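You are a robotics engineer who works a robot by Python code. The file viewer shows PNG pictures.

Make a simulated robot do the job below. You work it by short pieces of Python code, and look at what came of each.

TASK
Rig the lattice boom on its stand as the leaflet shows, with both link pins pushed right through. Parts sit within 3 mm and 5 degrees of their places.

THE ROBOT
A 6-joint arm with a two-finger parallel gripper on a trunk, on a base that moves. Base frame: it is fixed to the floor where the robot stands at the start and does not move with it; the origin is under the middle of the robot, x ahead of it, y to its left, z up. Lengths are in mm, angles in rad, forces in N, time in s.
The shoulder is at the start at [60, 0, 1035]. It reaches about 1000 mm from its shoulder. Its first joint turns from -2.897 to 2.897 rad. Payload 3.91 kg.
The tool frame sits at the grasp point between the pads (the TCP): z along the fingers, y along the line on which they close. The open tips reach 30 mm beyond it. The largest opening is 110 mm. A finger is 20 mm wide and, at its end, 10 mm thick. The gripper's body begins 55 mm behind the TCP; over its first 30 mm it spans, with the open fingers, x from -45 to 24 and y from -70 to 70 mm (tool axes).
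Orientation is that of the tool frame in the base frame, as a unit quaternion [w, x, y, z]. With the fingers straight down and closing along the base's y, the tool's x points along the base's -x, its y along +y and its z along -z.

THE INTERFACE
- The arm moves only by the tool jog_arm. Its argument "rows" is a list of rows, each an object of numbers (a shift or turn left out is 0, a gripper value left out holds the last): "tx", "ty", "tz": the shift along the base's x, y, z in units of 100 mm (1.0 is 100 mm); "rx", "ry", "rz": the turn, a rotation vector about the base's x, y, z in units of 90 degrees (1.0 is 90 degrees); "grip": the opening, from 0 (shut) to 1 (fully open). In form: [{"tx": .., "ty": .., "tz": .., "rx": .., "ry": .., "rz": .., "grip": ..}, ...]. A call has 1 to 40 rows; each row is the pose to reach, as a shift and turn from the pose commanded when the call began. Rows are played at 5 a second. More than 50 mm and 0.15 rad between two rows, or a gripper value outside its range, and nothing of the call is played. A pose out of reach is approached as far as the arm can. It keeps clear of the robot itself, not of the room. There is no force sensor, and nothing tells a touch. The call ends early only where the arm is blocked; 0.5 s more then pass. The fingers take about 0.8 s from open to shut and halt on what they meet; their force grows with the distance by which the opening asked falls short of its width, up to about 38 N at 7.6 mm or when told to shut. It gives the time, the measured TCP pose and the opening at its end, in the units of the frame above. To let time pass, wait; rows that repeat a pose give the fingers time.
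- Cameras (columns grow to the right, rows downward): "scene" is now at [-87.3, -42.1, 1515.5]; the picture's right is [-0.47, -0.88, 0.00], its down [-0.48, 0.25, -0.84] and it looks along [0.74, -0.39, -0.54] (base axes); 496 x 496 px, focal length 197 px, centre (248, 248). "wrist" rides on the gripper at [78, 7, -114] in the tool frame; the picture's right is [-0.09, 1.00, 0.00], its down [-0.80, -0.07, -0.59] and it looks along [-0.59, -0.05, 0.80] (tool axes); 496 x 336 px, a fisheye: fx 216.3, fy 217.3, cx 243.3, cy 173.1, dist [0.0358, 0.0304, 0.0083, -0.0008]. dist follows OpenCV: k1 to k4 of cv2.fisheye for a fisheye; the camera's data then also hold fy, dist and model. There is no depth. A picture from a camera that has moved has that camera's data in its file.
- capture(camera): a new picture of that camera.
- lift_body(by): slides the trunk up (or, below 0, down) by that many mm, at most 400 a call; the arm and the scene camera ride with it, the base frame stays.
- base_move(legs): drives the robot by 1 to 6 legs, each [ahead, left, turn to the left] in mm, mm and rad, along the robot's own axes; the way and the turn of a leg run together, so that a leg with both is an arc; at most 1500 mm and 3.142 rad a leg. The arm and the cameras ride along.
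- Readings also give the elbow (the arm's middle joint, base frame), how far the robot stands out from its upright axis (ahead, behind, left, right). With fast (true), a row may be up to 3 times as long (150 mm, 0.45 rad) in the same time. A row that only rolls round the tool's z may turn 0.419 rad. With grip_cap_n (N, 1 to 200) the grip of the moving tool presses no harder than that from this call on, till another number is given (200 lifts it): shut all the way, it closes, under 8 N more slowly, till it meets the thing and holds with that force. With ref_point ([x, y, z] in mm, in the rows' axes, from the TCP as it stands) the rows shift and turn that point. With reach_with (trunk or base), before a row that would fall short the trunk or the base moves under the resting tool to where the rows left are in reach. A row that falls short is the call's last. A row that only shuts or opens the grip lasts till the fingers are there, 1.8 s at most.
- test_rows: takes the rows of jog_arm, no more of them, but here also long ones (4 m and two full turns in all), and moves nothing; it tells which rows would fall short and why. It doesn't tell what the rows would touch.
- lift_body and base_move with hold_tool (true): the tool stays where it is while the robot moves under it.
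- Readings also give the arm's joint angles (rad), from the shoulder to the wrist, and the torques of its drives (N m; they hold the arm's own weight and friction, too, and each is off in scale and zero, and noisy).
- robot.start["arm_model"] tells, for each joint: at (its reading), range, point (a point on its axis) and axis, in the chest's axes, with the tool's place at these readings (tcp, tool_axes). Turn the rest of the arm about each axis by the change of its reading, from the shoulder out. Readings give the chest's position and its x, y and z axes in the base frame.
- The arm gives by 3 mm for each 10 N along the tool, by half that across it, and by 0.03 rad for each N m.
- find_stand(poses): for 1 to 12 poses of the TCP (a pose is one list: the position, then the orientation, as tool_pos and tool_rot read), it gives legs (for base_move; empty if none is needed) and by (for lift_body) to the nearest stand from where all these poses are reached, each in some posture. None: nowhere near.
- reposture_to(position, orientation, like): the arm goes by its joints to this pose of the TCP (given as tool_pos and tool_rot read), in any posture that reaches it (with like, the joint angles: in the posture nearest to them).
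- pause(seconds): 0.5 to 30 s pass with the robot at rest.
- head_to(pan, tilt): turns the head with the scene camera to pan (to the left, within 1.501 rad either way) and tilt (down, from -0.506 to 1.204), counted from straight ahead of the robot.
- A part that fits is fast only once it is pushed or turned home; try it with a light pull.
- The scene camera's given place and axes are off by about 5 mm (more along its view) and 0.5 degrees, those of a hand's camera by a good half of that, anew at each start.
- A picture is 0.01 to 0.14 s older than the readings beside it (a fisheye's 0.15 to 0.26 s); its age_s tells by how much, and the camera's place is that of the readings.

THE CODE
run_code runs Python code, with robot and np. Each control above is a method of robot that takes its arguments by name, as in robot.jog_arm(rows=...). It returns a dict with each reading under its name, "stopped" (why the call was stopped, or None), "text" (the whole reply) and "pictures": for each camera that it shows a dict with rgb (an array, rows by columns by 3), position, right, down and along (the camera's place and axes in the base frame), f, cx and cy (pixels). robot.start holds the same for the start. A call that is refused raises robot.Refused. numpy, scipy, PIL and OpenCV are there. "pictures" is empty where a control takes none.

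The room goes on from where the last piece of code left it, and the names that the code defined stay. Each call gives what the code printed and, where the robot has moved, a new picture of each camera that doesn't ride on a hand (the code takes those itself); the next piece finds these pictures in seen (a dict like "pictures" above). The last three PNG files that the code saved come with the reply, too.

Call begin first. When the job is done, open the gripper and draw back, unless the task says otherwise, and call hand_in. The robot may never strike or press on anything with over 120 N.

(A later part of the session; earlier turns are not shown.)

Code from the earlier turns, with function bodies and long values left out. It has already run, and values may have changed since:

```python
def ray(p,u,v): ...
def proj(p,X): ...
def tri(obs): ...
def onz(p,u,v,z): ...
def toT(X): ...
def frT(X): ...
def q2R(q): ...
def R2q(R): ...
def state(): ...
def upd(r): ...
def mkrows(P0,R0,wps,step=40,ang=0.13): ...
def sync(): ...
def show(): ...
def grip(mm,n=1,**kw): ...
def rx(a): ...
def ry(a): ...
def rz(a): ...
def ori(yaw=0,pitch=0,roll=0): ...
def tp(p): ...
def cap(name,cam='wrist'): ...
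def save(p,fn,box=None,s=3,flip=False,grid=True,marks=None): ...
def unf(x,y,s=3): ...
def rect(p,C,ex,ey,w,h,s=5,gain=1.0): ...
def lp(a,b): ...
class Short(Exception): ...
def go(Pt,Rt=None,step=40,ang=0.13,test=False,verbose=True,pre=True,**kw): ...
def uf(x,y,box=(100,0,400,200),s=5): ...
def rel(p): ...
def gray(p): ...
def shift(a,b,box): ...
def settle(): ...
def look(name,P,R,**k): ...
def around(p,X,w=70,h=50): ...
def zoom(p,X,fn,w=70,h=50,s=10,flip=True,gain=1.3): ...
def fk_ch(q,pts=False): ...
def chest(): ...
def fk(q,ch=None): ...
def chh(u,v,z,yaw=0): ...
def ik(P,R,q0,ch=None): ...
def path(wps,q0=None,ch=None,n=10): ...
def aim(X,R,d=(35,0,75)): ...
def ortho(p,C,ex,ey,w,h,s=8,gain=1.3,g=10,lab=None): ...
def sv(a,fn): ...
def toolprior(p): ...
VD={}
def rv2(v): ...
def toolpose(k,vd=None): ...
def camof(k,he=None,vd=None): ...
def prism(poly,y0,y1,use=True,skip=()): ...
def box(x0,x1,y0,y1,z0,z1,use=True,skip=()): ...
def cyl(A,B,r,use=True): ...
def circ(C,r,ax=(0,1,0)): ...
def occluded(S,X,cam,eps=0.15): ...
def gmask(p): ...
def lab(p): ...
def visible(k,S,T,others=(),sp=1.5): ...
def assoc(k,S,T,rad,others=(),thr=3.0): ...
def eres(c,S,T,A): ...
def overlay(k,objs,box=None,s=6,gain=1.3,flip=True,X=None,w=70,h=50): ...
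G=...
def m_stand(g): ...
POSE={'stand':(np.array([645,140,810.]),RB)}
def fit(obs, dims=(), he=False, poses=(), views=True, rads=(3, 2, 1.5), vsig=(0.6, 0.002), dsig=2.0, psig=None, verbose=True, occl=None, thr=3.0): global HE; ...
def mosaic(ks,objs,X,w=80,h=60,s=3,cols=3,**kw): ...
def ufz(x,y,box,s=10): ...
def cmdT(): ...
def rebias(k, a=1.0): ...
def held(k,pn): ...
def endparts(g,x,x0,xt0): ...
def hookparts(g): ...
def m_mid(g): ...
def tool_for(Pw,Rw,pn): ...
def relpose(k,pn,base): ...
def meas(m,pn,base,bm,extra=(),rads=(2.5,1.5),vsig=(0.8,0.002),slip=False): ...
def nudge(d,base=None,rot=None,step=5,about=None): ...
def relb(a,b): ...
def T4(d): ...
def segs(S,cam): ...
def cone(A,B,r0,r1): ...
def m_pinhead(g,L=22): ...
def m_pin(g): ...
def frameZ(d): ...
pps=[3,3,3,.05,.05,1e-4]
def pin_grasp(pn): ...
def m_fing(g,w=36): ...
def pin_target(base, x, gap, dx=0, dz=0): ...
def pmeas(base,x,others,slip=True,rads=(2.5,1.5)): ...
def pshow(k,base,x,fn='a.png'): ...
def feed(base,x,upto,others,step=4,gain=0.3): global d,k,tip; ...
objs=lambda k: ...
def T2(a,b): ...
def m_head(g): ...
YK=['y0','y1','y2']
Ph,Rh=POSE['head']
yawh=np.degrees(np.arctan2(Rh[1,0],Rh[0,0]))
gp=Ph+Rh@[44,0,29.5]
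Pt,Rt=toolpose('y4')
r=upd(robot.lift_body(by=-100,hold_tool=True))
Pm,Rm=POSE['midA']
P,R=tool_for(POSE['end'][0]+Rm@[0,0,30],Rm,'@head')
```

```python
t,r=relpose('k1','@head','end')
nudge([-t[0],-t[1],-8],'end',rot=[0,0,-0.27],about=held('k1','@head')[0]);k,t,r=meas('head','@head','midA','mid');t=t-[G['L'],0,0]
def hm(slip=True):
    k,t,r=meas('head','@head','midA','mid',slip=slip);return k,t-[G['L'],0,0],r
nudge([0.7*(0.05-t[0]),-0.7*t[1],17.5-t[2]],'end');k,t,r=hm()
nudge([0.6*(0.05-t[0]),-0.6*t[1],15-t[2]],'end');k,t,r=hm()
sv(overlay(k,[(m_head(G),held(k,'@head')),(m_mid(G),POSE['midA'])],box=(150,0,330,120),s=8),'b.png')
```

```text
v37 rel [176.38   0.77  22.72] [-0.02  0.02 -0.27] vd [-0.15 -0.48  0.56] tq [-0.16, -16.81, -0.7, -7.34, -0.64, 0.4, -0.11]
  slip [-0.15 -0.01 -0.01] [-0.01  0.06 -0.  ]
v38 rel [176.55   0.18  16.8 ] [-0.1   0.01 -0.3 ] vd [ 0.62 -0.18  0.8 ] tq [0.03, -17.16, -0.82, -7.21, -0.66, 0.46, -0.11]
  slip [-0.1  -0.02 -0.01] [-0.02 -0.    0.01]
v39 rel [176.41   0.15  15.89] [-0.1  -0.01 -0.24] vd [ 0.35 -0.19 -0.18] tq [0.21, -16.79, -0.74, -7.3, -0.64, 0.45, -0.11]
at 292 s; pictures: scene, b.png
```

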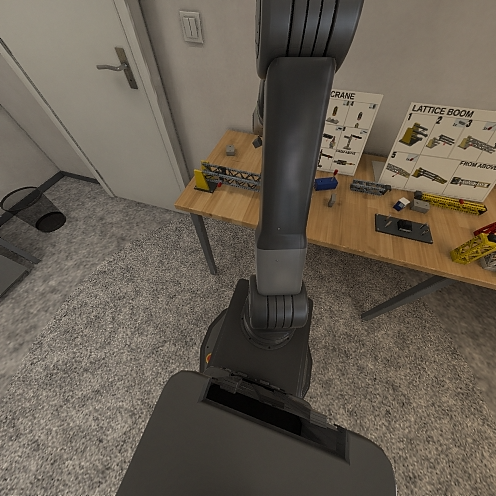

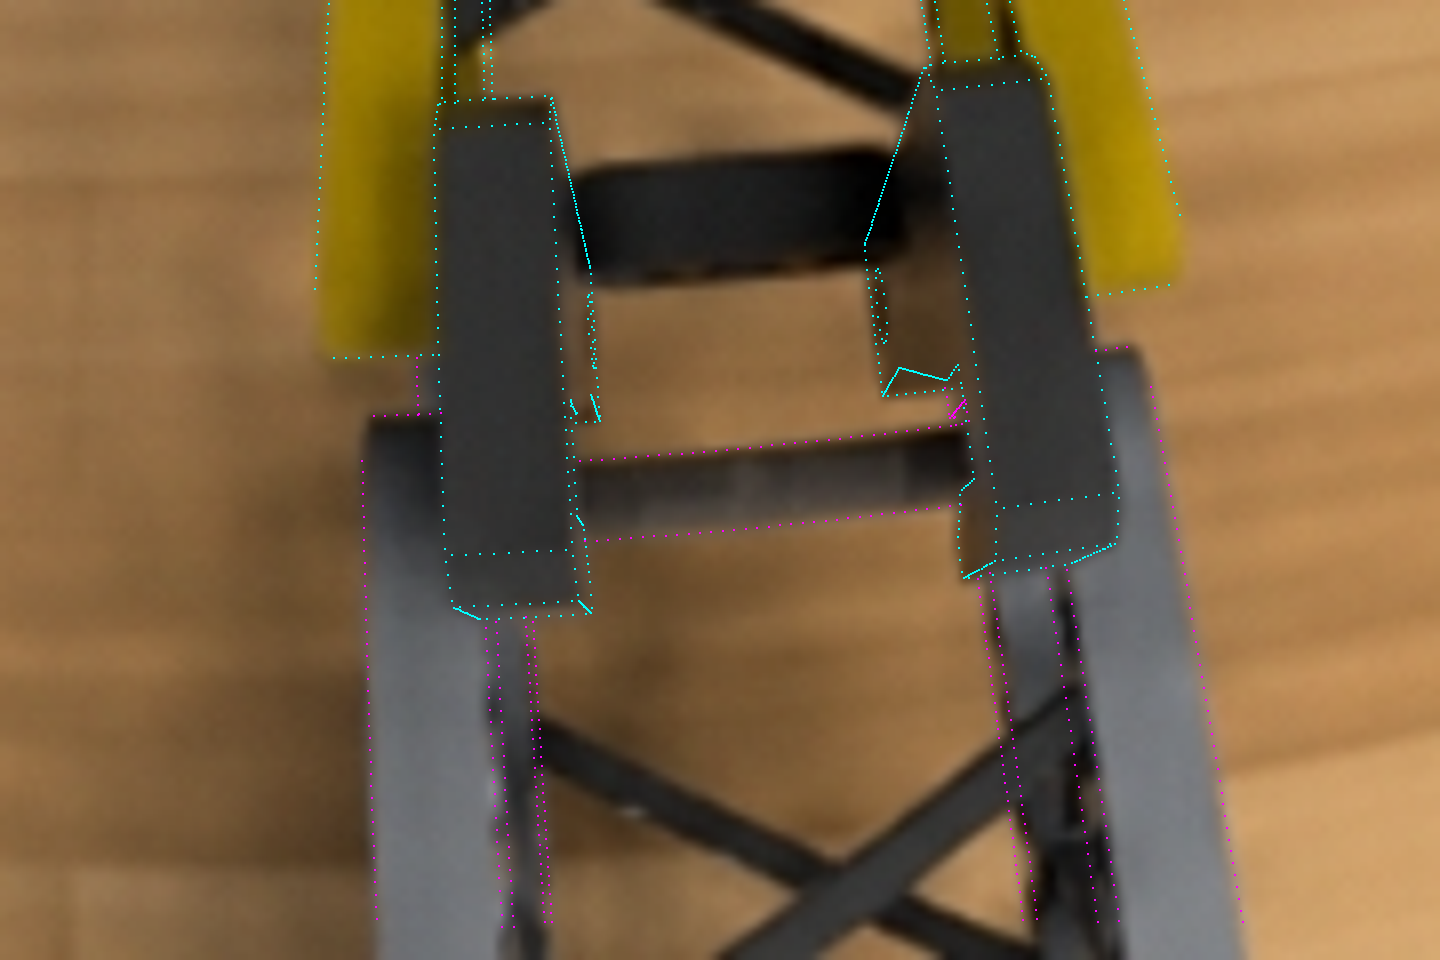

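```python
for i in range(7):
    z0=t[2];dz=min(3,z0+0.1)
    if z0<0.6: break
    nudge([0.5*(0.05-t[0]),-0.5*t[1],-dz],'end');k,t,r=hm()
    if z0-t[2]<0.5*dz: print('blocked?');break
sv(overlay(k,[(m_head(G),held(k,'@head')),(m_mid(G),POSE['midA'])],box=(150,0,330,120),s=8),'b.png');show()
```

```text
slip [-0.09  0.02  0.01] [ 0.03 -0.07  0.01]
v40 rel [176.33  -0.02  12.34] [-0.08 -0.06 -0.18] vd [-0.56  0.91  0.12] tq [0.1, -16.95, -0.91, -7.5, -0.64, 0.44, -0.12]
  slip [-0.08  0.02  0.02] [ 0.04 -0.11  0.03]
v41 rel [176.22  -0.2    9.4 ] [-0.09 -0.03 -0.27] vd [-0.1   0.31  0.32] tq [-0.17, -17.33, -0.85, -7.26, -0.6, 0.47, -0.1]
  slip [-0.07  0.03  0.02] [ 0.05 -0.18  0.  ]
v42 rel [176.23  -0.53   7.05] [-0.13 -0.03 -0.26] vd [0.79 0.43 0.6 ] tq [-1.21, -16.41, -0.77, -7.07, -0.02, 0.38, -0.1]
  slip [-0.2   0.05  0.09] [ 0.1  -0.06 -0.02]
v43 rel [176.42   0.3    2.98] [-0.01 -0.11 -0.16] vd [ 0.21  0.48 -0.32] tq [-1.48, -17.19, -0.77, -7.34, -0.16, 0.29, -0.04]
  slip [-0.17  0.12  0.11] [ 0.19 -0.13 -0.02]
v44 rel [176.31  -0.25   0.22] [-0.09 -0.05 -0.13] vd [-0.03 -0.97  0.57] tq [-1.48, -16.74, -0.88, -7.44, -0.04, 0.21, -0.04]
t 297.4 TCP [651.4 -78.8 841.6] err [-1.4  0.9  0.7] rerr [-0.002 -0.001  0.003] w 55.2 q [-0.34, 0.59, 0.0, 1.581, -0.002, 0.962, 1.911]
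at 297 s; pictures: scene, b.png
```

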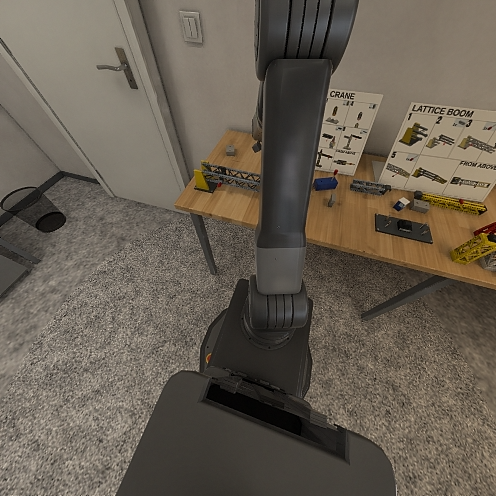

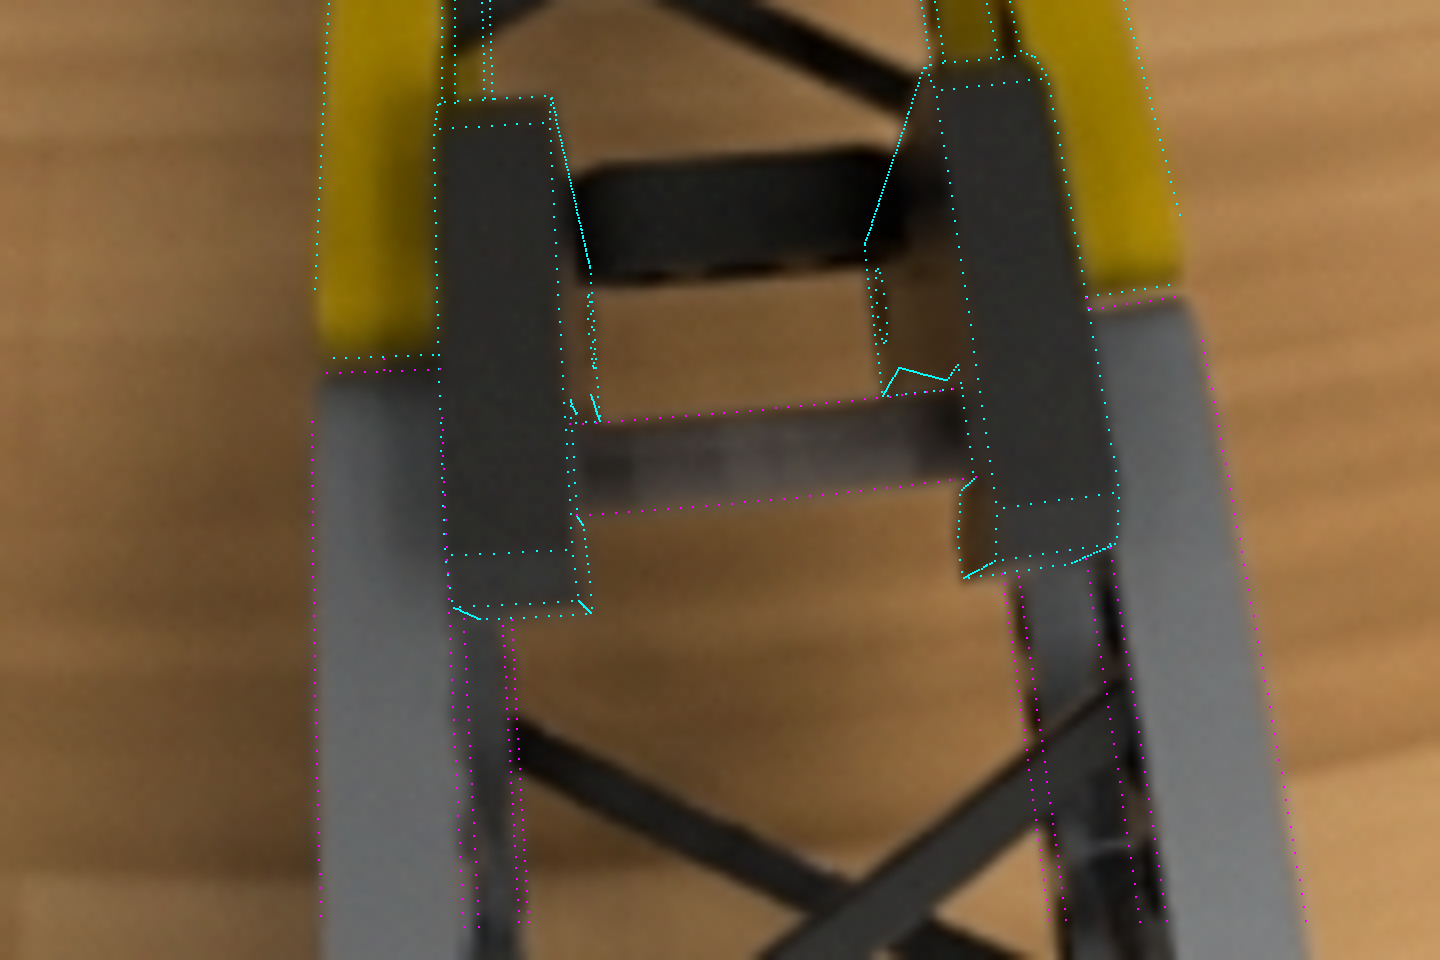

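```python
nudge([0.5,0.1,-0.3],'end')
grip(62);grip(85)
POSE['headA']=POSE['end']
P,R=cmdT()
look('w1',P+[0,0,65],R,step=15)
grip(110)
look('w2',[680,-60,925],ori(-15,-5))
look('w3',[625,-50,905],ori(0,25))
WK=['w1','w2','w3']
fit([(k,m,pn) for k in WK for m,pn in[('mid','midA'),('head','headA')]]+[(k,'stand','stand') for k in WK[1:]],poses=['midA','headA'],rads=(3,2,1.5))
POSE['end']=(POSE['midA'][0]+POSE['midA'][1]@[G['L'],0,0],POSE['midA'][1])
print(relb('midA','stand'),relb('headA','end'),POSE['end'][0])
sv(np.vstack([overlay(k,[(m_head(G),POSE['headA']),(m_mid(G),POSE['midA']),(m_stand(G),POSE['stand'])],box=(20,0,476,150),s=3) for k in['w2','w3']]),'b.png')
```

```text
t 298.6 TCP [651.6 -80.1 840.1] err [-1.2  0.1 -0.5] rerr [0.001 0.004 0.003] w 62.0 q [-0.339, 0.592, 0.0, 1.581, 0.002, 0.96, 1.908]
t 299.4 TCP [651.6 -80.1 840.4] err [-1.2  0.1 -0.2] rerr [-0.002  0.004  0.001] w 85.3 q [-0.339, 0.59, 0.0, 1.581, 0.002, 0.962, 1.909]
t 300.8 TCP [652.8 -79.4 906.1] err [-0.1  0.8  0.5] rerr [0.001 0.004 0.001] w 85.3 q [-0.34, 0.497, 0.0, 1.503, 0.002, 1.131, 1.909]
t 302.0 TCP [652.  -77.  906.7] err [-0.8  3.2  1.1] rerr [-0.002  0.004  0.   ] w 109.9 q [-0.34, 0.497, 0.0, 1.503, 0.002, 1.133, 1.911]
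t 304.6 TCP [680.6 -60.1 924.7] err [ 0.6 -0.1 -0.3] rerr [0.003 0.003 0.006] w 109.9 q [-0.337, 0.574, 0.0, 1.318, 0.056, 1.323, 0.585]
t 306.6 TCP [624.  -49.3 904.1] err [-1.   0.7 -0.9] rerr [-0.     0.004  0.003] w 109.9 q [-0.508, 0.337, 0.0, 1.88, -0.389, 0.576, 0.801]
n 4928 med|e| 0.18 inl 0.88
midA [650.91 140.18 812.51] [ 0.45 -0.38  0.39] sd [0.25 0.16 0.21] [0.15 0.11 0.08]
headA [652.13 -36.   811.26] [ 0.52 -0.42  0.25] sd [0.25 0.24 0.31] [0.16 0.11 0.08]
(array([0.08, 0.35, 0.  ]), array([0.33, 0.48, 0.04])) (array([-0.16,  0.01,  0.14]), array([ 0.04,  0.06, -0.14])) [652.124 -36.16  811.124]
at 307 s; pictures: scene, b.png
```

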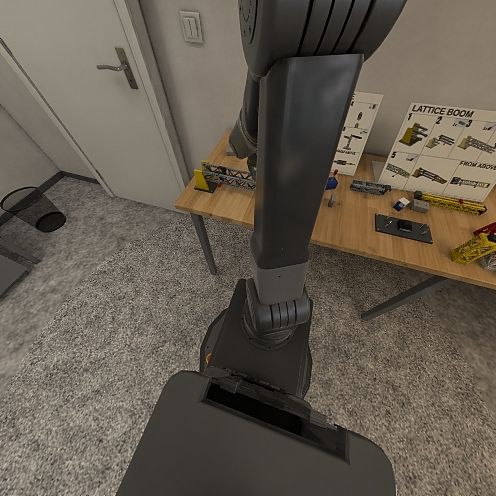

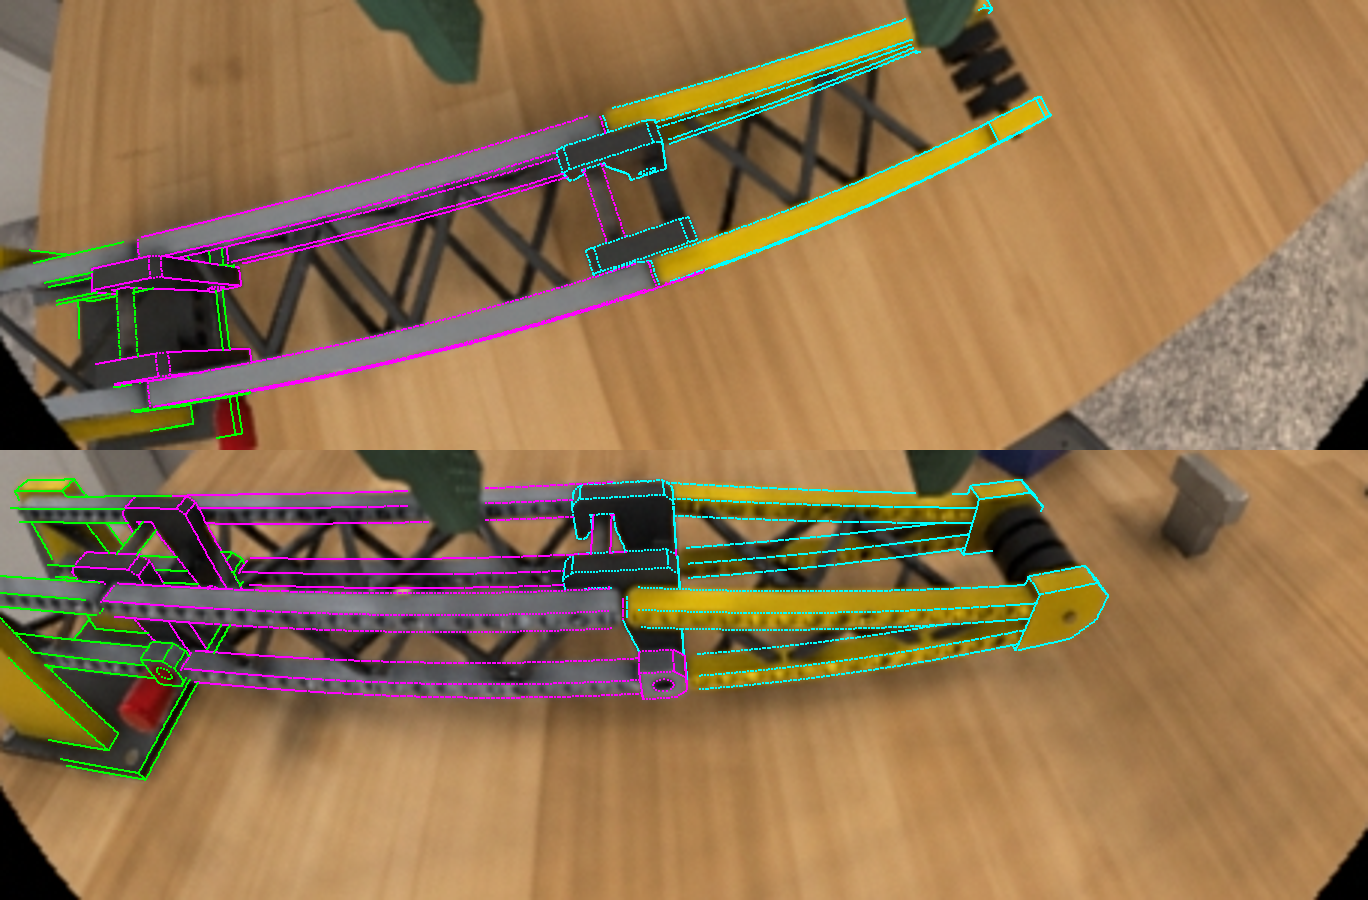

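```python
go([660,-120,960],ori(0,15))
Xp2=np.array([809.7,-294.3,815.])
PK2=[]
for n,R in [('q0',ori(-70,30)),('q1',ori(60,30)),('q2',ori(0,30))]:
    P=aim(Xp2,R,(35,0,75));P[2]=max(P[2],895)
    try: look(n,P,R);PK2.append(n)
    except Short as e: print(n,e)
fit([(k,'pinhead','pin2') for k in PK2+['p0','p1','p2','p3','p4','pg0']],poses=['pin2'],rads=(2,1.5,1.5),psig={'pin2':pps})
print(POSE['pin2'][0],POSE['pin2'][1][:,2])
sv(mosaic(PK2,[(m_pinhead(G),POSE['pin2'])],Xp2,40,40,6),'a.png')
grip(36)
P,R,d=pin_grasp('pin2');print(P,d)
p=look('qg0',P-35*d,R)
fit([('qg0','pinhead','pin2')],rads=(2,1.5));print(VD['qg0'],toolpose('qg0')[0],cmdT()[0])
```

```text
t 308.2 TCP [ 659.5 -119.   959.7] err [-0.5  1.  -0.3] rerr [-0.001 -0.004  0.006] w 109.9 q [-0.284, 0.339, 0.0, 1.599, -0.089, 0.953, 0.326]
t 310.7 TCP [ 804.6 -288.5  897.2] err [-2.7 -1.  -0.3] rerr [-0.002  0.002  0.002] w 109.9 q [-0.063, 0.77, 0.0, 1.265, -0.593, 1.035, 1.581]
t 315.6 TCP [ 804.8 -300.1  897.9] err [-1.3  0.4  0.4] rerr [-0.001  0.002  0.006] w 109.9 q [0.271, 0.791, 0.0, 1.023, 0.536, 1.232, -1.473]
t 318.3 TCP [ 802.  -291.6  897.7] err [-0.5  2.7  0.2] rerr [0.003 0.001 0.002] w 109.9 q [0.105, 0.641, 0.0, 1.37, 0.091, 0.611, -0.161]
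n 485 med|e| 0.22 inl 0.86
pin2 [ 808.74 -293.62  823.92] [126.77 126.71   2.4 ] sd [0.32 0.27 0.43] [0.54 0.55 0.01]
[ 808.739 -293.619  823.918] [ 0.028  0.01  -1.   ]
t 321.2 TCP [ 801.8 -291.7  897.7] err [-0.7  2.6  0.2] rerr [ 0.001 -0.001  0.003] w 37.7 q [0.105, 0.639, 0.0, 1.374, 0.089, 0.609, -0.162]
[ 802.195 -293.952  858.276] [ 0.028  0.01  -1.   ]
t 322.3 TCP [ 799.7 -294.7  894.9] err [-1.5 -0.4  1.6] rerr [-0.003  0.005  0.003] w 35.8 q [0.099, 0.705, 0.0, 1.216, 0.04, 0.932, -0.115]
n 52 med|e| 0.17 inl 0.88
[ 0.381 -0.238  0.271 -0.    -0.    -0.   ] [ 800.872 -295.274  894.847] [ 801.209 -294.291  893.26 ]
at 323 s; pictures: scene, a.png
```

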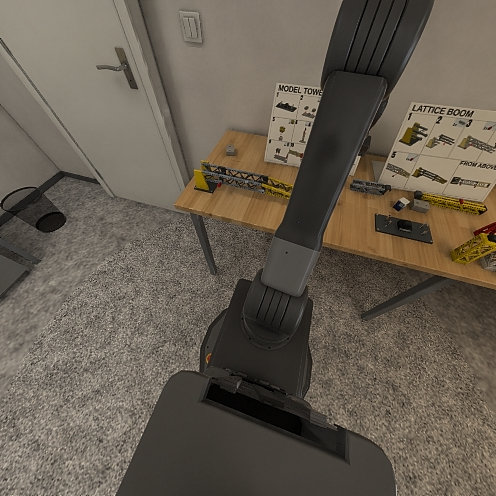

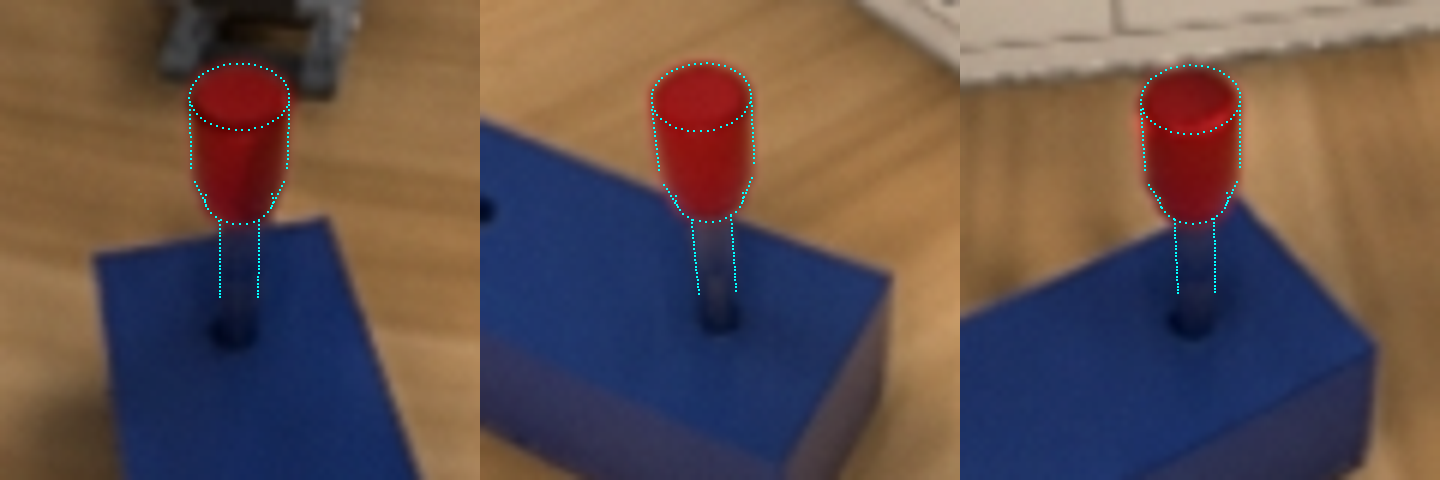

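```python
rebias('qg0',0.8)
look('qg1',P,R,step=12)
fit([('qg1','pinhead','pin2')],rads=(2,1.5));Pt,Rt=toolpose('qg1');e=Rt.T@(POSE['pin2'][0]-6*d-Pt);print(e)
assert np.linalg.norm(e-[2,0,29])<1.8
grip(18);grip(0,grip_cap_n=35);settle()
POSE['@pin1']=POSE['@pin'];POSE['@pin']=(Rt.T@(POSE['pin2'][0]-Pt),Rt.T@POSE['pin2'][1]);print(POSE['@pin'])
look('qg3',P-15*d,R,step=5)
look('qg4',P-60*d,R,step=8)
look('qq0',[750,-250,960],ori(0,45))
look('qq1',[700,-220,1000],ori(0,15))
fit([(k,'pin','@pin') for k in['qq0','qq1']],poses=['@pin'],views=False,rads=(2,1.5,1.5),psig={'@pin':[.4,.5,.4,.02,.02,1e-4]},thr=2)
print(POSE['@pin'],POSE['@pin'][0]+60*POSE['@pin'][1][:,2])
sv(np.hstack([overlay(k,[(m_pin(G),held(k,'@pin'))],box=(225,60,265,160),s=9) for k in['qg4','qq0','qq1']]),'a.png')
```

```text
t 324.1 TCP [ 801.  -292.3  856.2] err [-1.2  1.6 -2.1] rerr [-0.004  0.003  0.003] w 35.8 q [0.098, 0.752, 0.0, 1.255, 0.042, 0.848, -0.115]
n 52 med|e| 0.22 inl 0.81
[ 1.234 -0.326 28.567]
t 326.0 TCP [ 802.8 -292.9  856.9] err [ 0.6  1.  -1.4] rerr [-0.002  0.001  0.005] w 18.4 q [0.098, 0.75, 0.0, 1.253, 0.045, 0.848, -0.119]
t 326.3 TCP [ 802.6 -293.4  856.9] err [ 0.4  0.6 -1.4] rerr [-0.002  0.003  0.003] w 12.8 q [0.099, 0.752, 0.0, 1.251, 0.047, 0.85, -0.119]
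(array([ 2.772, -0.304, 34.366]), array([[ 0.967, -0.003,  0.256],
       [ 0.003,  1.   ,  0.004],
       [-0.256, -0.003,  0.967]]))
t 327.9 TCP [ 800.9 -292.3  871. ] err [-0.8  1.8 -2.3] rerr [-0.002  0.003  0.003] w 12.8 q [0.098, 0.733, 0.0, 1.239, 0.045, 0.883, -0.117]
t 330.1 TCP [ 799.5 -292.7  917.9] err [-1.   1.8 -0.3] rerr [-0.002  0.003  0.003] w 12.8 q [0.099, 0.681, 0.0, 1.187, 0.042, 0.986, -0.113]
t 331.9 TCP [ 750.1 -247.7  959.2] err [ 0.1  2.3 -0.8] rerr [-0.002 -0.003  0.005] w 12.8 q [0.019, 0.405, 0.0, 1.658, 0.033, 0.29, -0.044]
t 334.0 TCP [ 699.7 -219.2  999.1] err [-0.3  0.8 -0.9] rerr [0.004 0.003 0.001] w 12.8 q [-0.047, 0.382, 0.0, 1.403, -0.012, 1.1, 0.058]
n 202 med|e| 0.22 inl 0.86
@pin [ 3.31 -0.08 34.64] [ 0.21 14.29  0.12] sd [0.29 0.14 0.32] [0.28 0.44 0.01]
(array([ 3.309, -0.079, 34.642]), array([[ 0.969, -0.002,  0.247],
       [ 0.003,  1.   , -0.003],
       [-0.247,  0.004,  0.969]])) [18.121 -0.279 92.785]
at 335 s; pictures: scene, a.png
```

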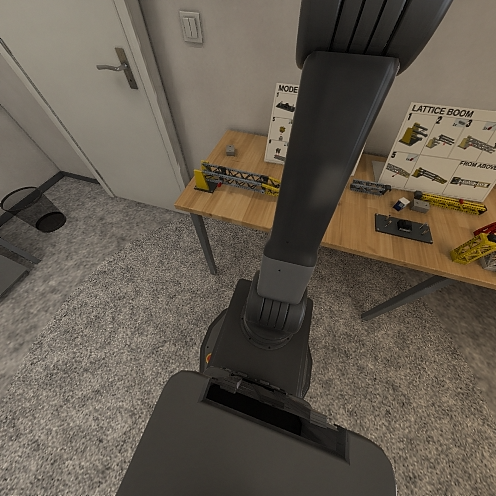

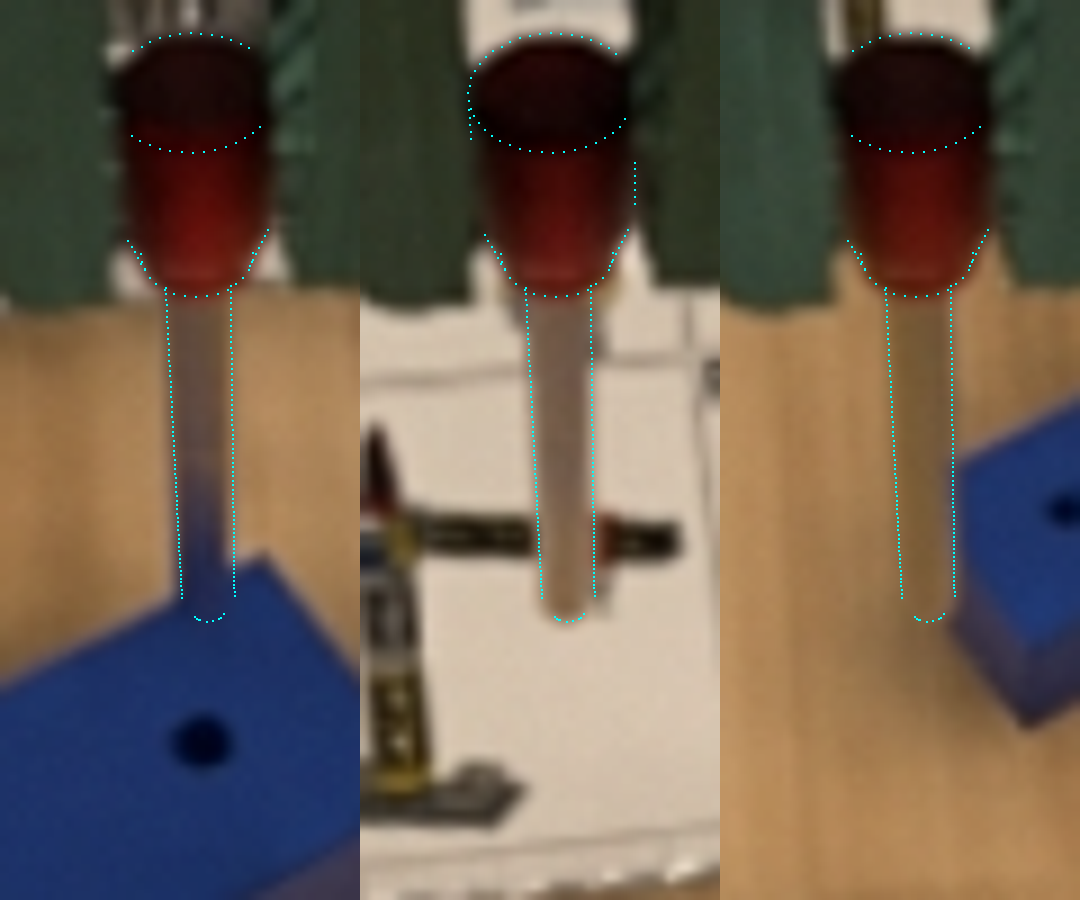

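```python
r=upd(robot.base_move(legs=[[-112,-80,0]]));sync();show();print(chest()[0])
P,R=pin_target('end',0,25);print(P)
path([([570,-76,1000],ori(0,25,-90)),([520,-36,980],ori(0,50,-170)),(P+[0,0,50],R),(P,R),(P+[85,0,0],R)])
go([570,-76,1000],ori(0,25,-90))
go([520,-36,980],ori(0,50,-170),ang=0.08)
look('n0',P+[0,0,50],R,step=20,ang=0.07)
OT2=[('mid','midA'),('head','headA')]
objs=lambda k:[(m_pin(G),held(k,'@pin')),(m_mid(G),POSE['midA']),(m_head(G),POSE['headA'])]
go(P,R,step=15);k,tip,d=pmeas('end',0,OT2,rads=(4,3,2,1.5))
nudge([-tip[0],-6-tip[1],-tip[2]],'end',step=8);k,tip,d=pmeas('end',0,OT2)
pshow(k,'end',0)
```

```text
t 335.9 TCP [ 588.5 -296.2  998.9] err [0. 0. 0.] rerr [0. 0. 0.] w 12.8 q [-0.047, 0.382, 0.0, 1.403, -0.014, 1.098, 0.058]
[  18.294 -257.959  905.5  ]
[504.586 -37.157 815.489]
[ 570.  -76. 1000.] [-0.55  0.36  0.    1.51 -0.29  0.91 -0.87] True min|q6| 0.91 maxstep 0.11
[520. -36. 980.] [-0.7   0.29  0.    1.97 -1.33  0.54 -1.17] True min|q6| 0.54 maxstep 0.14
[504.586 -37.157 865.489] [-0.59  0.7   0.    2.21 -2.49  1.13 -0.14] True min|q6| 0.53 maxstep 0.21
[504.586 -37.157 815.489] [-0.59  0.86  0.    2.19 -2.53  1.25 -0.05] True min|q6| 1.15 maxstep 0.02
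[589.586 -37.157 815.489] [-0.45  0.88  0.    1.99 -2.64  1.09 -0.13] True min|q6| 1.09 maxstep 0.02
t 339.6 TCP [569.1 -78.2 999.4] err [-0.9 -2.2 -0.6] rerr [ 0.003 -0.002 -0.002] w 12.8 q [-0.55, 0.36, 0.0, 1.522, -0.286, 0.901, -0.873]
t 343.8 TCP [519.2 -38.2 981.7] err [-0.8 -2.2  1.7] rerr [-0.002  0.005  0.002] w 12.8 q [-0.689, 0.288, 0.0, 1.972, -1.319, 0.529, -1.192]
t 345.6 TCP [504.9 -39.5 866.6] err [ 0.4 -2.4  1.1] rerr [ 0.001  0.004 -0.003] w 12.8 q [-0.59, 0.695, 0.0, 2.208, -2.492, 1.131, -0.141]
t 347.3 TCP [503.  -39.  815.9] err [-1.6 -1.9  0.4] rerr [-0.001  0.005 -0.007] w 12.8 q [-0.585, 0.853, 0.0, 2.197, -2.534, 1.248, -0.047]
  slip [ 0.07 -0.06  0.43] [ 0.23  0.15 -0.  ]
v45 tip(x,depth,z) [  3.82 -25.64  -0.36] dir deg [ 0.25 -0.37] vd [ 0.12 -0.61 -0.05] tq [-0.12, -16.91, -0.97, -0.83, 0.18, 1.62, -0.15]
  slip [ 0.07 -0.13  0.4 ] [ 0.43  0.21 -0.  ]
v46 tip(x,depth,z) [-0.45 -4.87  0.14] dir deg [-0.02 -0.23] vd [ 0.38 -0.12 -0.23] tq [0.17, -16.82, -1.14, -1.46, 0.18, 1.66, -0.13]
at 349 s; pictures: scene, a.png
```

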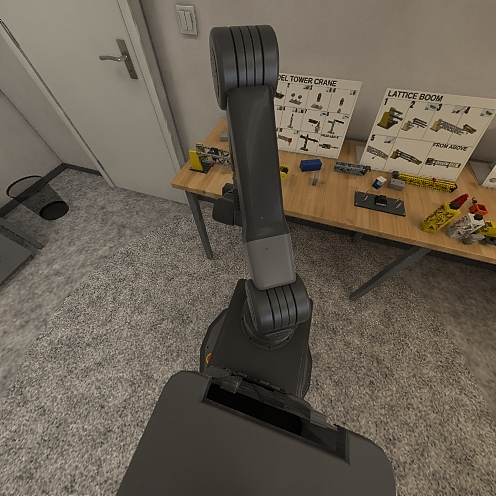

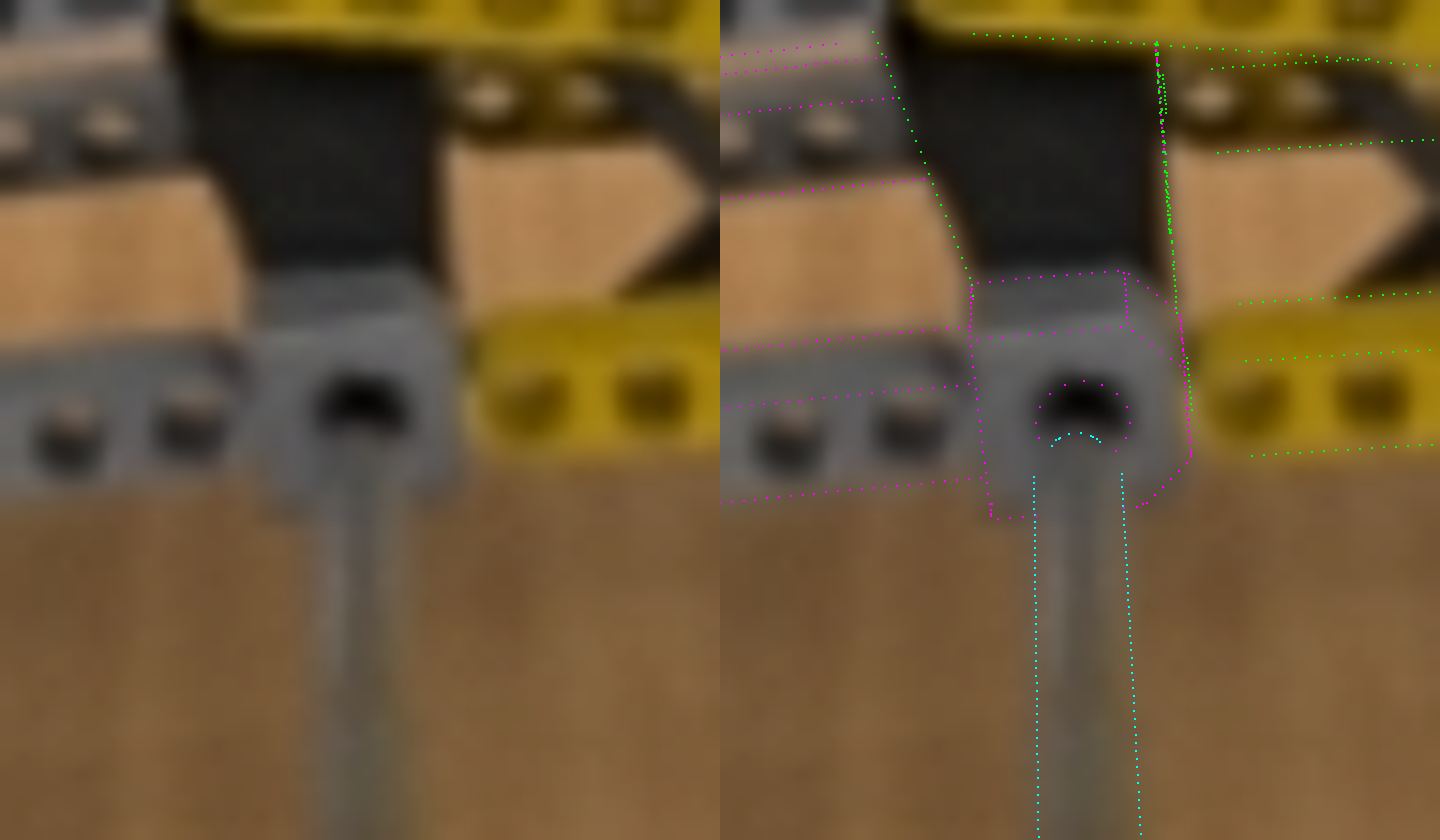

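```python
nudge([-0.8*tip[0],-2.2-tip[1],-0.7*tip[2]],'end');k,tip,d=pmeas('end',0,OT2)
if np.hypot(tip[0],tip[2])>0.45:
    nudge([-0.6*tip[0],0.8,-0.6*tip[2]],'end');k,tip,d=pmeas('end',0,OT2)
for i in range(2):
    y0=tip[1];nudge([-0.4*tip[0],3,-0.4*tip[2]],'end',step=2);k,tip,d=pmeas('end',0,OT2)
    if tip[1]-y0<1.7: print('blocked?');break
pshow(k,'end',0)
```

```text
slip [ 0.07 -0.16  0.42] [ 0.43  0.07 -0.  ]
v47 tip(x,depth,z) [-0.55 -2.72  0.17] dir deg [-0.01 -0.12] vd [-0.5  -0.32  0.87] tq [0.29, -16.94, -0.95, -1.58, 0.17, 1.64, -0.12]
  slip [ 0.06 -0.16  0.4 ] [ 0.51 -0.05  0.  ]
v48 tip(x,depth,z) [-0.3  -1.81 -0.58] dir deg [ 0.02 -0.2 ] vd [-0.65 -0.61 -0.26] tq [-0.24, -16.86, -0.75, -1.22, 0.2, 1.64, -0.16]
  slip [ 0.06 -0.17  0.41] [ 0.66 -0.02  0.  ]
v49 tip(x,depth,z) [ 0.11  1.05 -0.12] dir deg [-0.01 -0.2 ] vd [ 0.31 -0.16  0.12] tq [-0.28, -17.19, -1.02, -1.54, 0.18, 1.69, -0.19]
  slip [ 0.06 -0.15  0.37] [ 0.44  0.02 -0.  ]
v50 tip(x,depth,z) [0.06 3.37 0.13] dir deg [-0.03 -0.19] vd [ 0.61 -0.5  -0.64] tq [0.21, -17.33, -1.0, -1.33, 0.17, 1.68, -0.15]
at 354 s; pictures: scene, a.png
```

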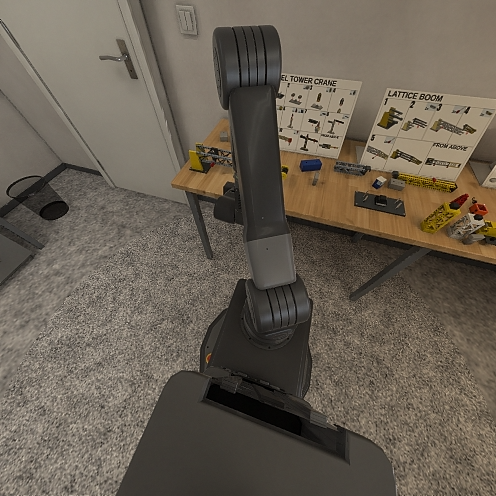

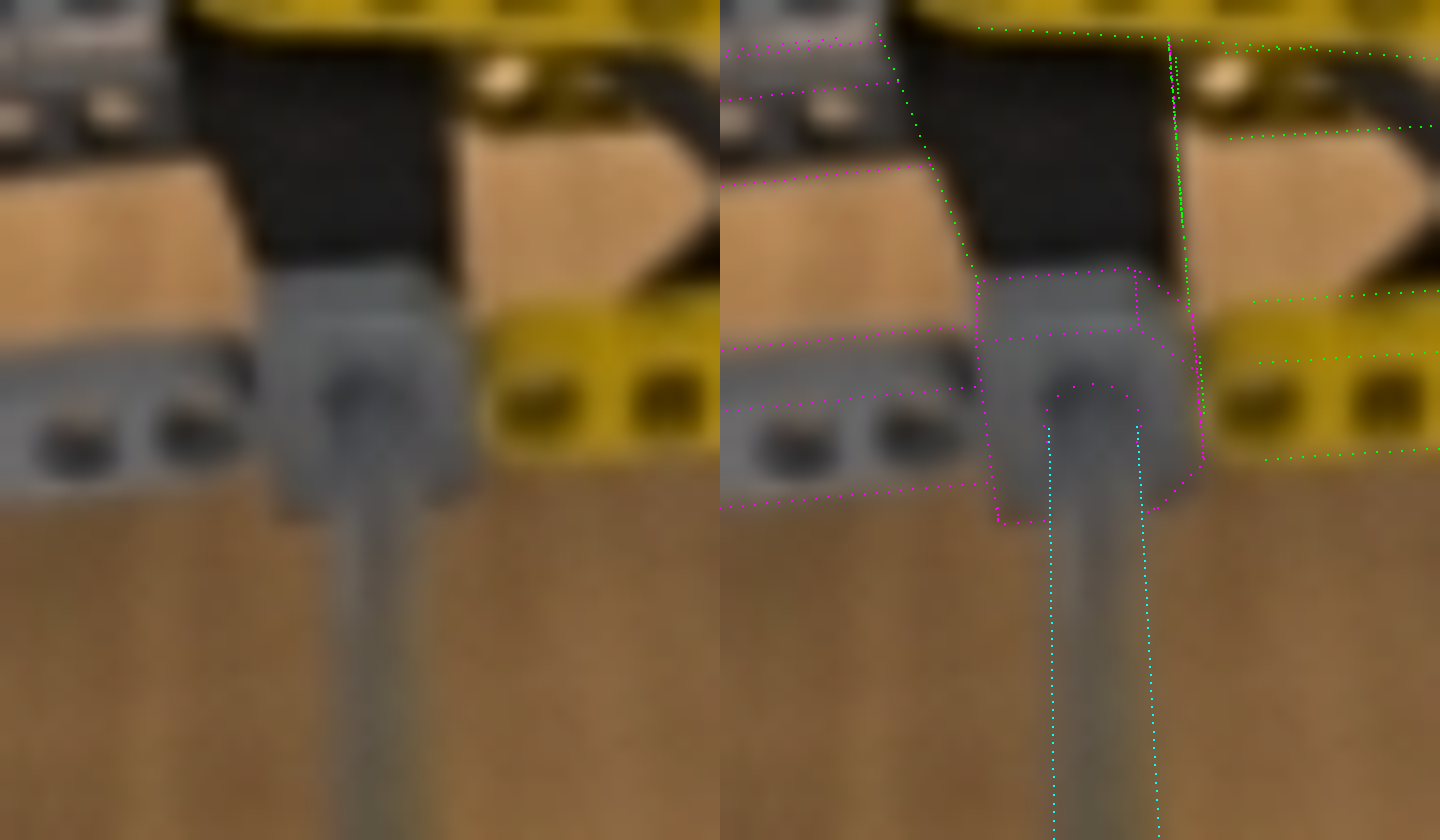

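```python
feed('end',0,58.5,OT2)
pshow(k,'end',0);show()
```

```text
slip [ 0.05 -0.1   0.37] [ 0.43 -0.03 -0.  ]
v51 tip(x,depth,z) [-0.13  7.6  -0.43] dir deg [ 0.03 -0.19] vd [ 0.72 -1.12 -0.1 ] tq [-0.14, -17.41, -0.87, -1.61, 0.21, 1.84, -0.1]
  slip [ 0.03 -0.12  0.34] [ 0.49 -0.03 -0.  ]
v52 tip(x,depth,z) [-0.15 11.88 -0.42] dir deg [-0.01 -0.21] vd [ 0.43 -0.58  0.37] tq [0.18, -17.72, -0.74, -1.87, 0.18, 1.87, -0.14]
  slip [ 0.04 -0.11  0.37] [ 0.46 -0.02 -0.  ]
v53 tip(x,depth,z) [-0.19 15.28 -0.64] dir deg [ 0.04 -0.22] vd [-0.44 -1.18 -0.4 ] tq [0.06, -18.0, -0.71, -1.96, 0.3, 1.88, -0.13]
  slip [ 0.06 -0.12  0.38] [ 0.38  0.01 -0.  ]
v54 tip(x,depth,z) [-0.17 19.3  -0.63] dir deg [ 0.07 -0.21] vd [-0.03 -0.26 -0.9 ] tq [-0.11, -17.77, -0.59, -2.38, 0.23, 1.95, -0.18]
  slip [ 0.05 -0.12  0.35] [ 0.45  0.   -0.  ]
v55 tip(x,depth,z) [-0.12 23.09 -0.54] dir deg [ 0.11 -0.2 ] vd [-0.    0.52 -0.82] tq [0.12, -17.99, -0.63, -2.43, 0.34, 1.85, -0.17]
  slip [ 0.03 -0.15  0.33] [ 0.38 -0.02 -0.  ]
v56 tip(x,depth,z) [-0.03 26.95 -0.48] dir deg [ 0.32 -0.14] vd [-0.21  0.63 -0.56] tq [-0.05, -17.98, -0.93, -2.62, 0.24, 1.93, -0.12]
  slip [ 0.02 -0.04  0.32] [ 0.31 -0.03 -0.  ]
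v57 tip(x,depth,z) [-0.03 30.21 -0.44] dir deg [ 0.17 -0.16] vd [-1.35  0.36 -0.88] tq [0.04, -17.7, -0.89, -2.38, 0.28, 1.93, -0.1]
  slip [ 0.04 -0.14  0.33] [ 0.35 -0.01 -0.  ]
v58 tip(x,depth,z) [-0.   34.64 -0.29] dir deg [ 0.1  -0.14] vd [-0.89  0.55 -1.39] tq [0.21, -18.13, -1.04, -2.55, 0.27, 1.87, -0.17]
  slip [ 0.02 -0.01  0.32] [ 0.15 -0.04 -0.  ]
v59 tip(x,depth,z) [-0.08 38.75 -0.26] dir deg [ 0.1  -0.11] vd [-0.88 -1.02 -0.71] tq [-0.1, -18.34, -1.08, -2.52, 0.28, 1.88, -0.21]
  slip [ 0.03 -0.02  0.33] [ 0.08 -0.05 -0.  ]
v60 tip(x,depth,z) [ 0.17 42.5   0.1 ] dir deg [ 0.11 -0.21] vd [-0.94  0.15 -1.34] tq [0.39, -18.66, -0.75, -2.39, 0.39, 1.82, -0.15]
  slip [0.04 0.01 0.33] [ 0.02 -0.02 -0.  ]
v61 tip(x,depth,z) [ 0.26 45.46  1.43] dir deg [-0.   -0.17] vd [-1.43 -0.75 -0.32] tq [1.41, -18.41, -0.75, -3.49, 0.35, 1.76, -0.15]
  slip [0.02 0.04 0.3 ] [ 0.   -0.07 -0.  ]
v62 tip(x,depth,z) [-0.11 51.31 -0.41] dir deg [ 0.07 -0.33] vd [ 0.01 -0.36 -1.04] tq [0.37, -18.97, -0.8, -2.83, 0.35, 1.87, -0.15]
  slip [0.03 0.06 0.34] [-0.03 -0.04  0.  ]
v63 tip(x,depth,z) [-0.05 54.77 -0.7 ] dir deg [ 0.13 -0.35] vd [0.53 0.9  0.39] tq [-0.12, -19.15, -0.62, -3.07, 0.29, 1.85, -0.18]
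  slip [ 0.05 -0.01  0.32] [-0.04 -0.01  0.  ]
v64 tip(x,depth,z) [-0.14 58.91 -0.58] dir deg [ 0.08 -0.24] vd [-0.79  0.02 -0.61] tq [-0.02, -18.81, -0.85, -2.75, 0.22, 1.87, -0.15]
t 372.4 TCP [589.4 -35.7 817. ] err [ 0.  -2.  -0.6] rerr [-0.001  0.005 -0.002] w 12.8 q [-0.457, 0.878, 0.0, 1.991, -2.63, 1.082, -0.131]
at 372 s; pictures: scene, a.png
```

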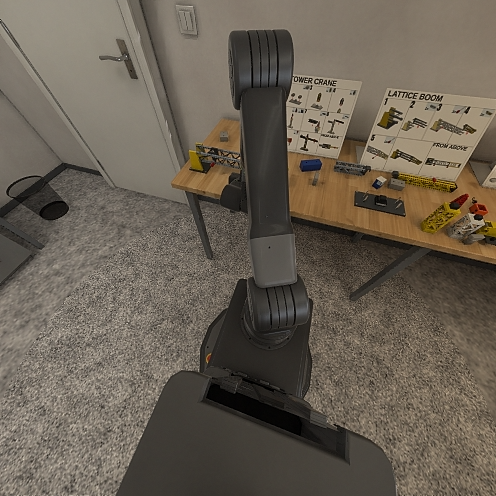

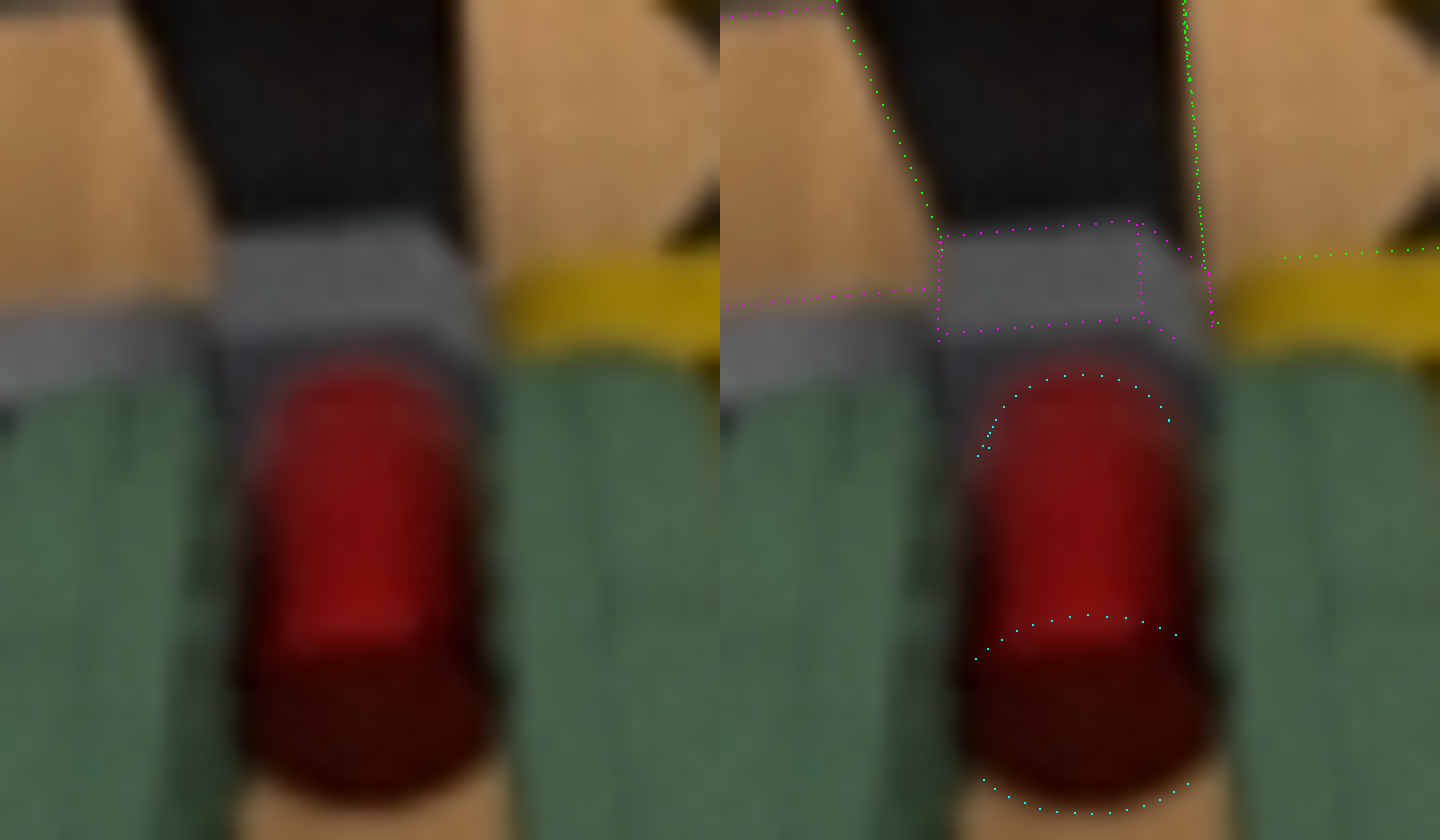

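```python
for i in range(4):
    y0=tip[1];nudge([0,1.1,0],'end',step=2);k,tip,d=pmeas('end',0,OT2)
    if tip[1]-y0<0.25 and tip[1]>59.2: break
show()
nudge([0,-0.6,0],'end');k,tip,d=pmeas('end',0,OT2)
POSE['pinB']=held(k,'@pin')
grip(20);grip(36)
nudge([0,-40,0],'end',step=10)
P,R=cmdT();look('z0',P+[0,0,30],R)
objs=lambda k:[(m_pin(G),POSE['pinB']),(m_mid(G),POSE['midA']),(m_head(G),POSE['headA']),(m_pin(G),POSE['pinA']),(m_stand(G),POSE['stand'])]
fit([('z0',a,b) for a,b in OT2],rads=(2,1.5))
sv(overlay('z0',objs('z0'),box=(20,30,476,200),s=3,flip=False),'a.png')
```

```text
slip [0.03 0.01 0.29] [-0.03 -0.05  0.  ]
v65 tip(x,depth,z) [ 0.04 59.25 -0.33] dir deg [ 0.18 -0.26] vd [-0.86  0.08 -1.15] tq [0.23, -18.49, -0.58, -3.25, 0.33, 1.93, -0.11]
  slip [0.02 0.02 0.26] [-0.04 -0.07  0.  ]
v66 tip(x,depth,z) [-0.01 60.06 -0.52] dir deg [ 0.2  -0.17] vd [-0.75  0.12 -1.37] tq [0.58, -18.71, -0.82, -2.96, 0.42, 1.81, -0.1]
  slip [0.02 0.04 0.28] [-0.03 -0.07  0.  ]
v67 tip(x,depth,z) [ 0.32 60.58  1.45] dir deg [-0.03 -0.16] vd [-0.63 -0.39  0.4 ] tq [0.92, -18.54, -0.87, -3.69, 0.47, 1.75, -0.11]
  slip [0.01 0.07 0.24] [-0.02 -0.07  0.  ]
v68 tip(x,depth,z) [ 0.32 60.97  1.22] dir deg [-0.01 -0.26] vd [-0.74  0.22  0.42] tq [0.56, -18.77, -0.93, -4.16, 0.48, 1.75, -0.15]
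t 376.0 TCP [592.3 -35.9 818.5] err [-1.5 -2.3  0.9] rerr [-0.001  0.005  0.003] w 12.8 q [-0.452, 0.876, 0.0, 1.983, -2.637, 1.073, -0.134]
  slip [ 0.02 -0.03  0.24] [-0.06 -0.07  0.  ]
v69 tip(x,depth,z) [ 0.36 60.98  1.25] dir deg [-0.  -0.3] vd [-0.75  0.24  0.21] tq [0.99, -18.56, -0.68, -3.74, 0.51, 1.8, -0.1]
t 377.8 TCP [593.2 -38.1 815.4] err [ 0.  -4.4 -2.2] rerr [ 0.001 -0.002  0.001] w 19.8 q [-0.45, 0.881, 0.0, 1.981, -2.642, 1.084, -0.129]
t 378.4 TCP [593.  -37.6 815.4] err [-0.1 -3.9 -2.2] rerr [-0.002 -0.003  0.002] w 35.8 q [-0.45, 0.881, 0.0, 1.981, -2.641, 1.082, -0.131]
t 380.5 TCP [553.  -37.5 847.5] err [-0.2 -3.5  0.2] rerr [-0.001  0.     0.003] w 35.8 q [-0.508, 0.773, 0.0, 2.091, -2.58, 1.091, -0.145]
n 2170 med|e| 0.30 inl 0.81
at 381 s; pictures: scene, a.png
```

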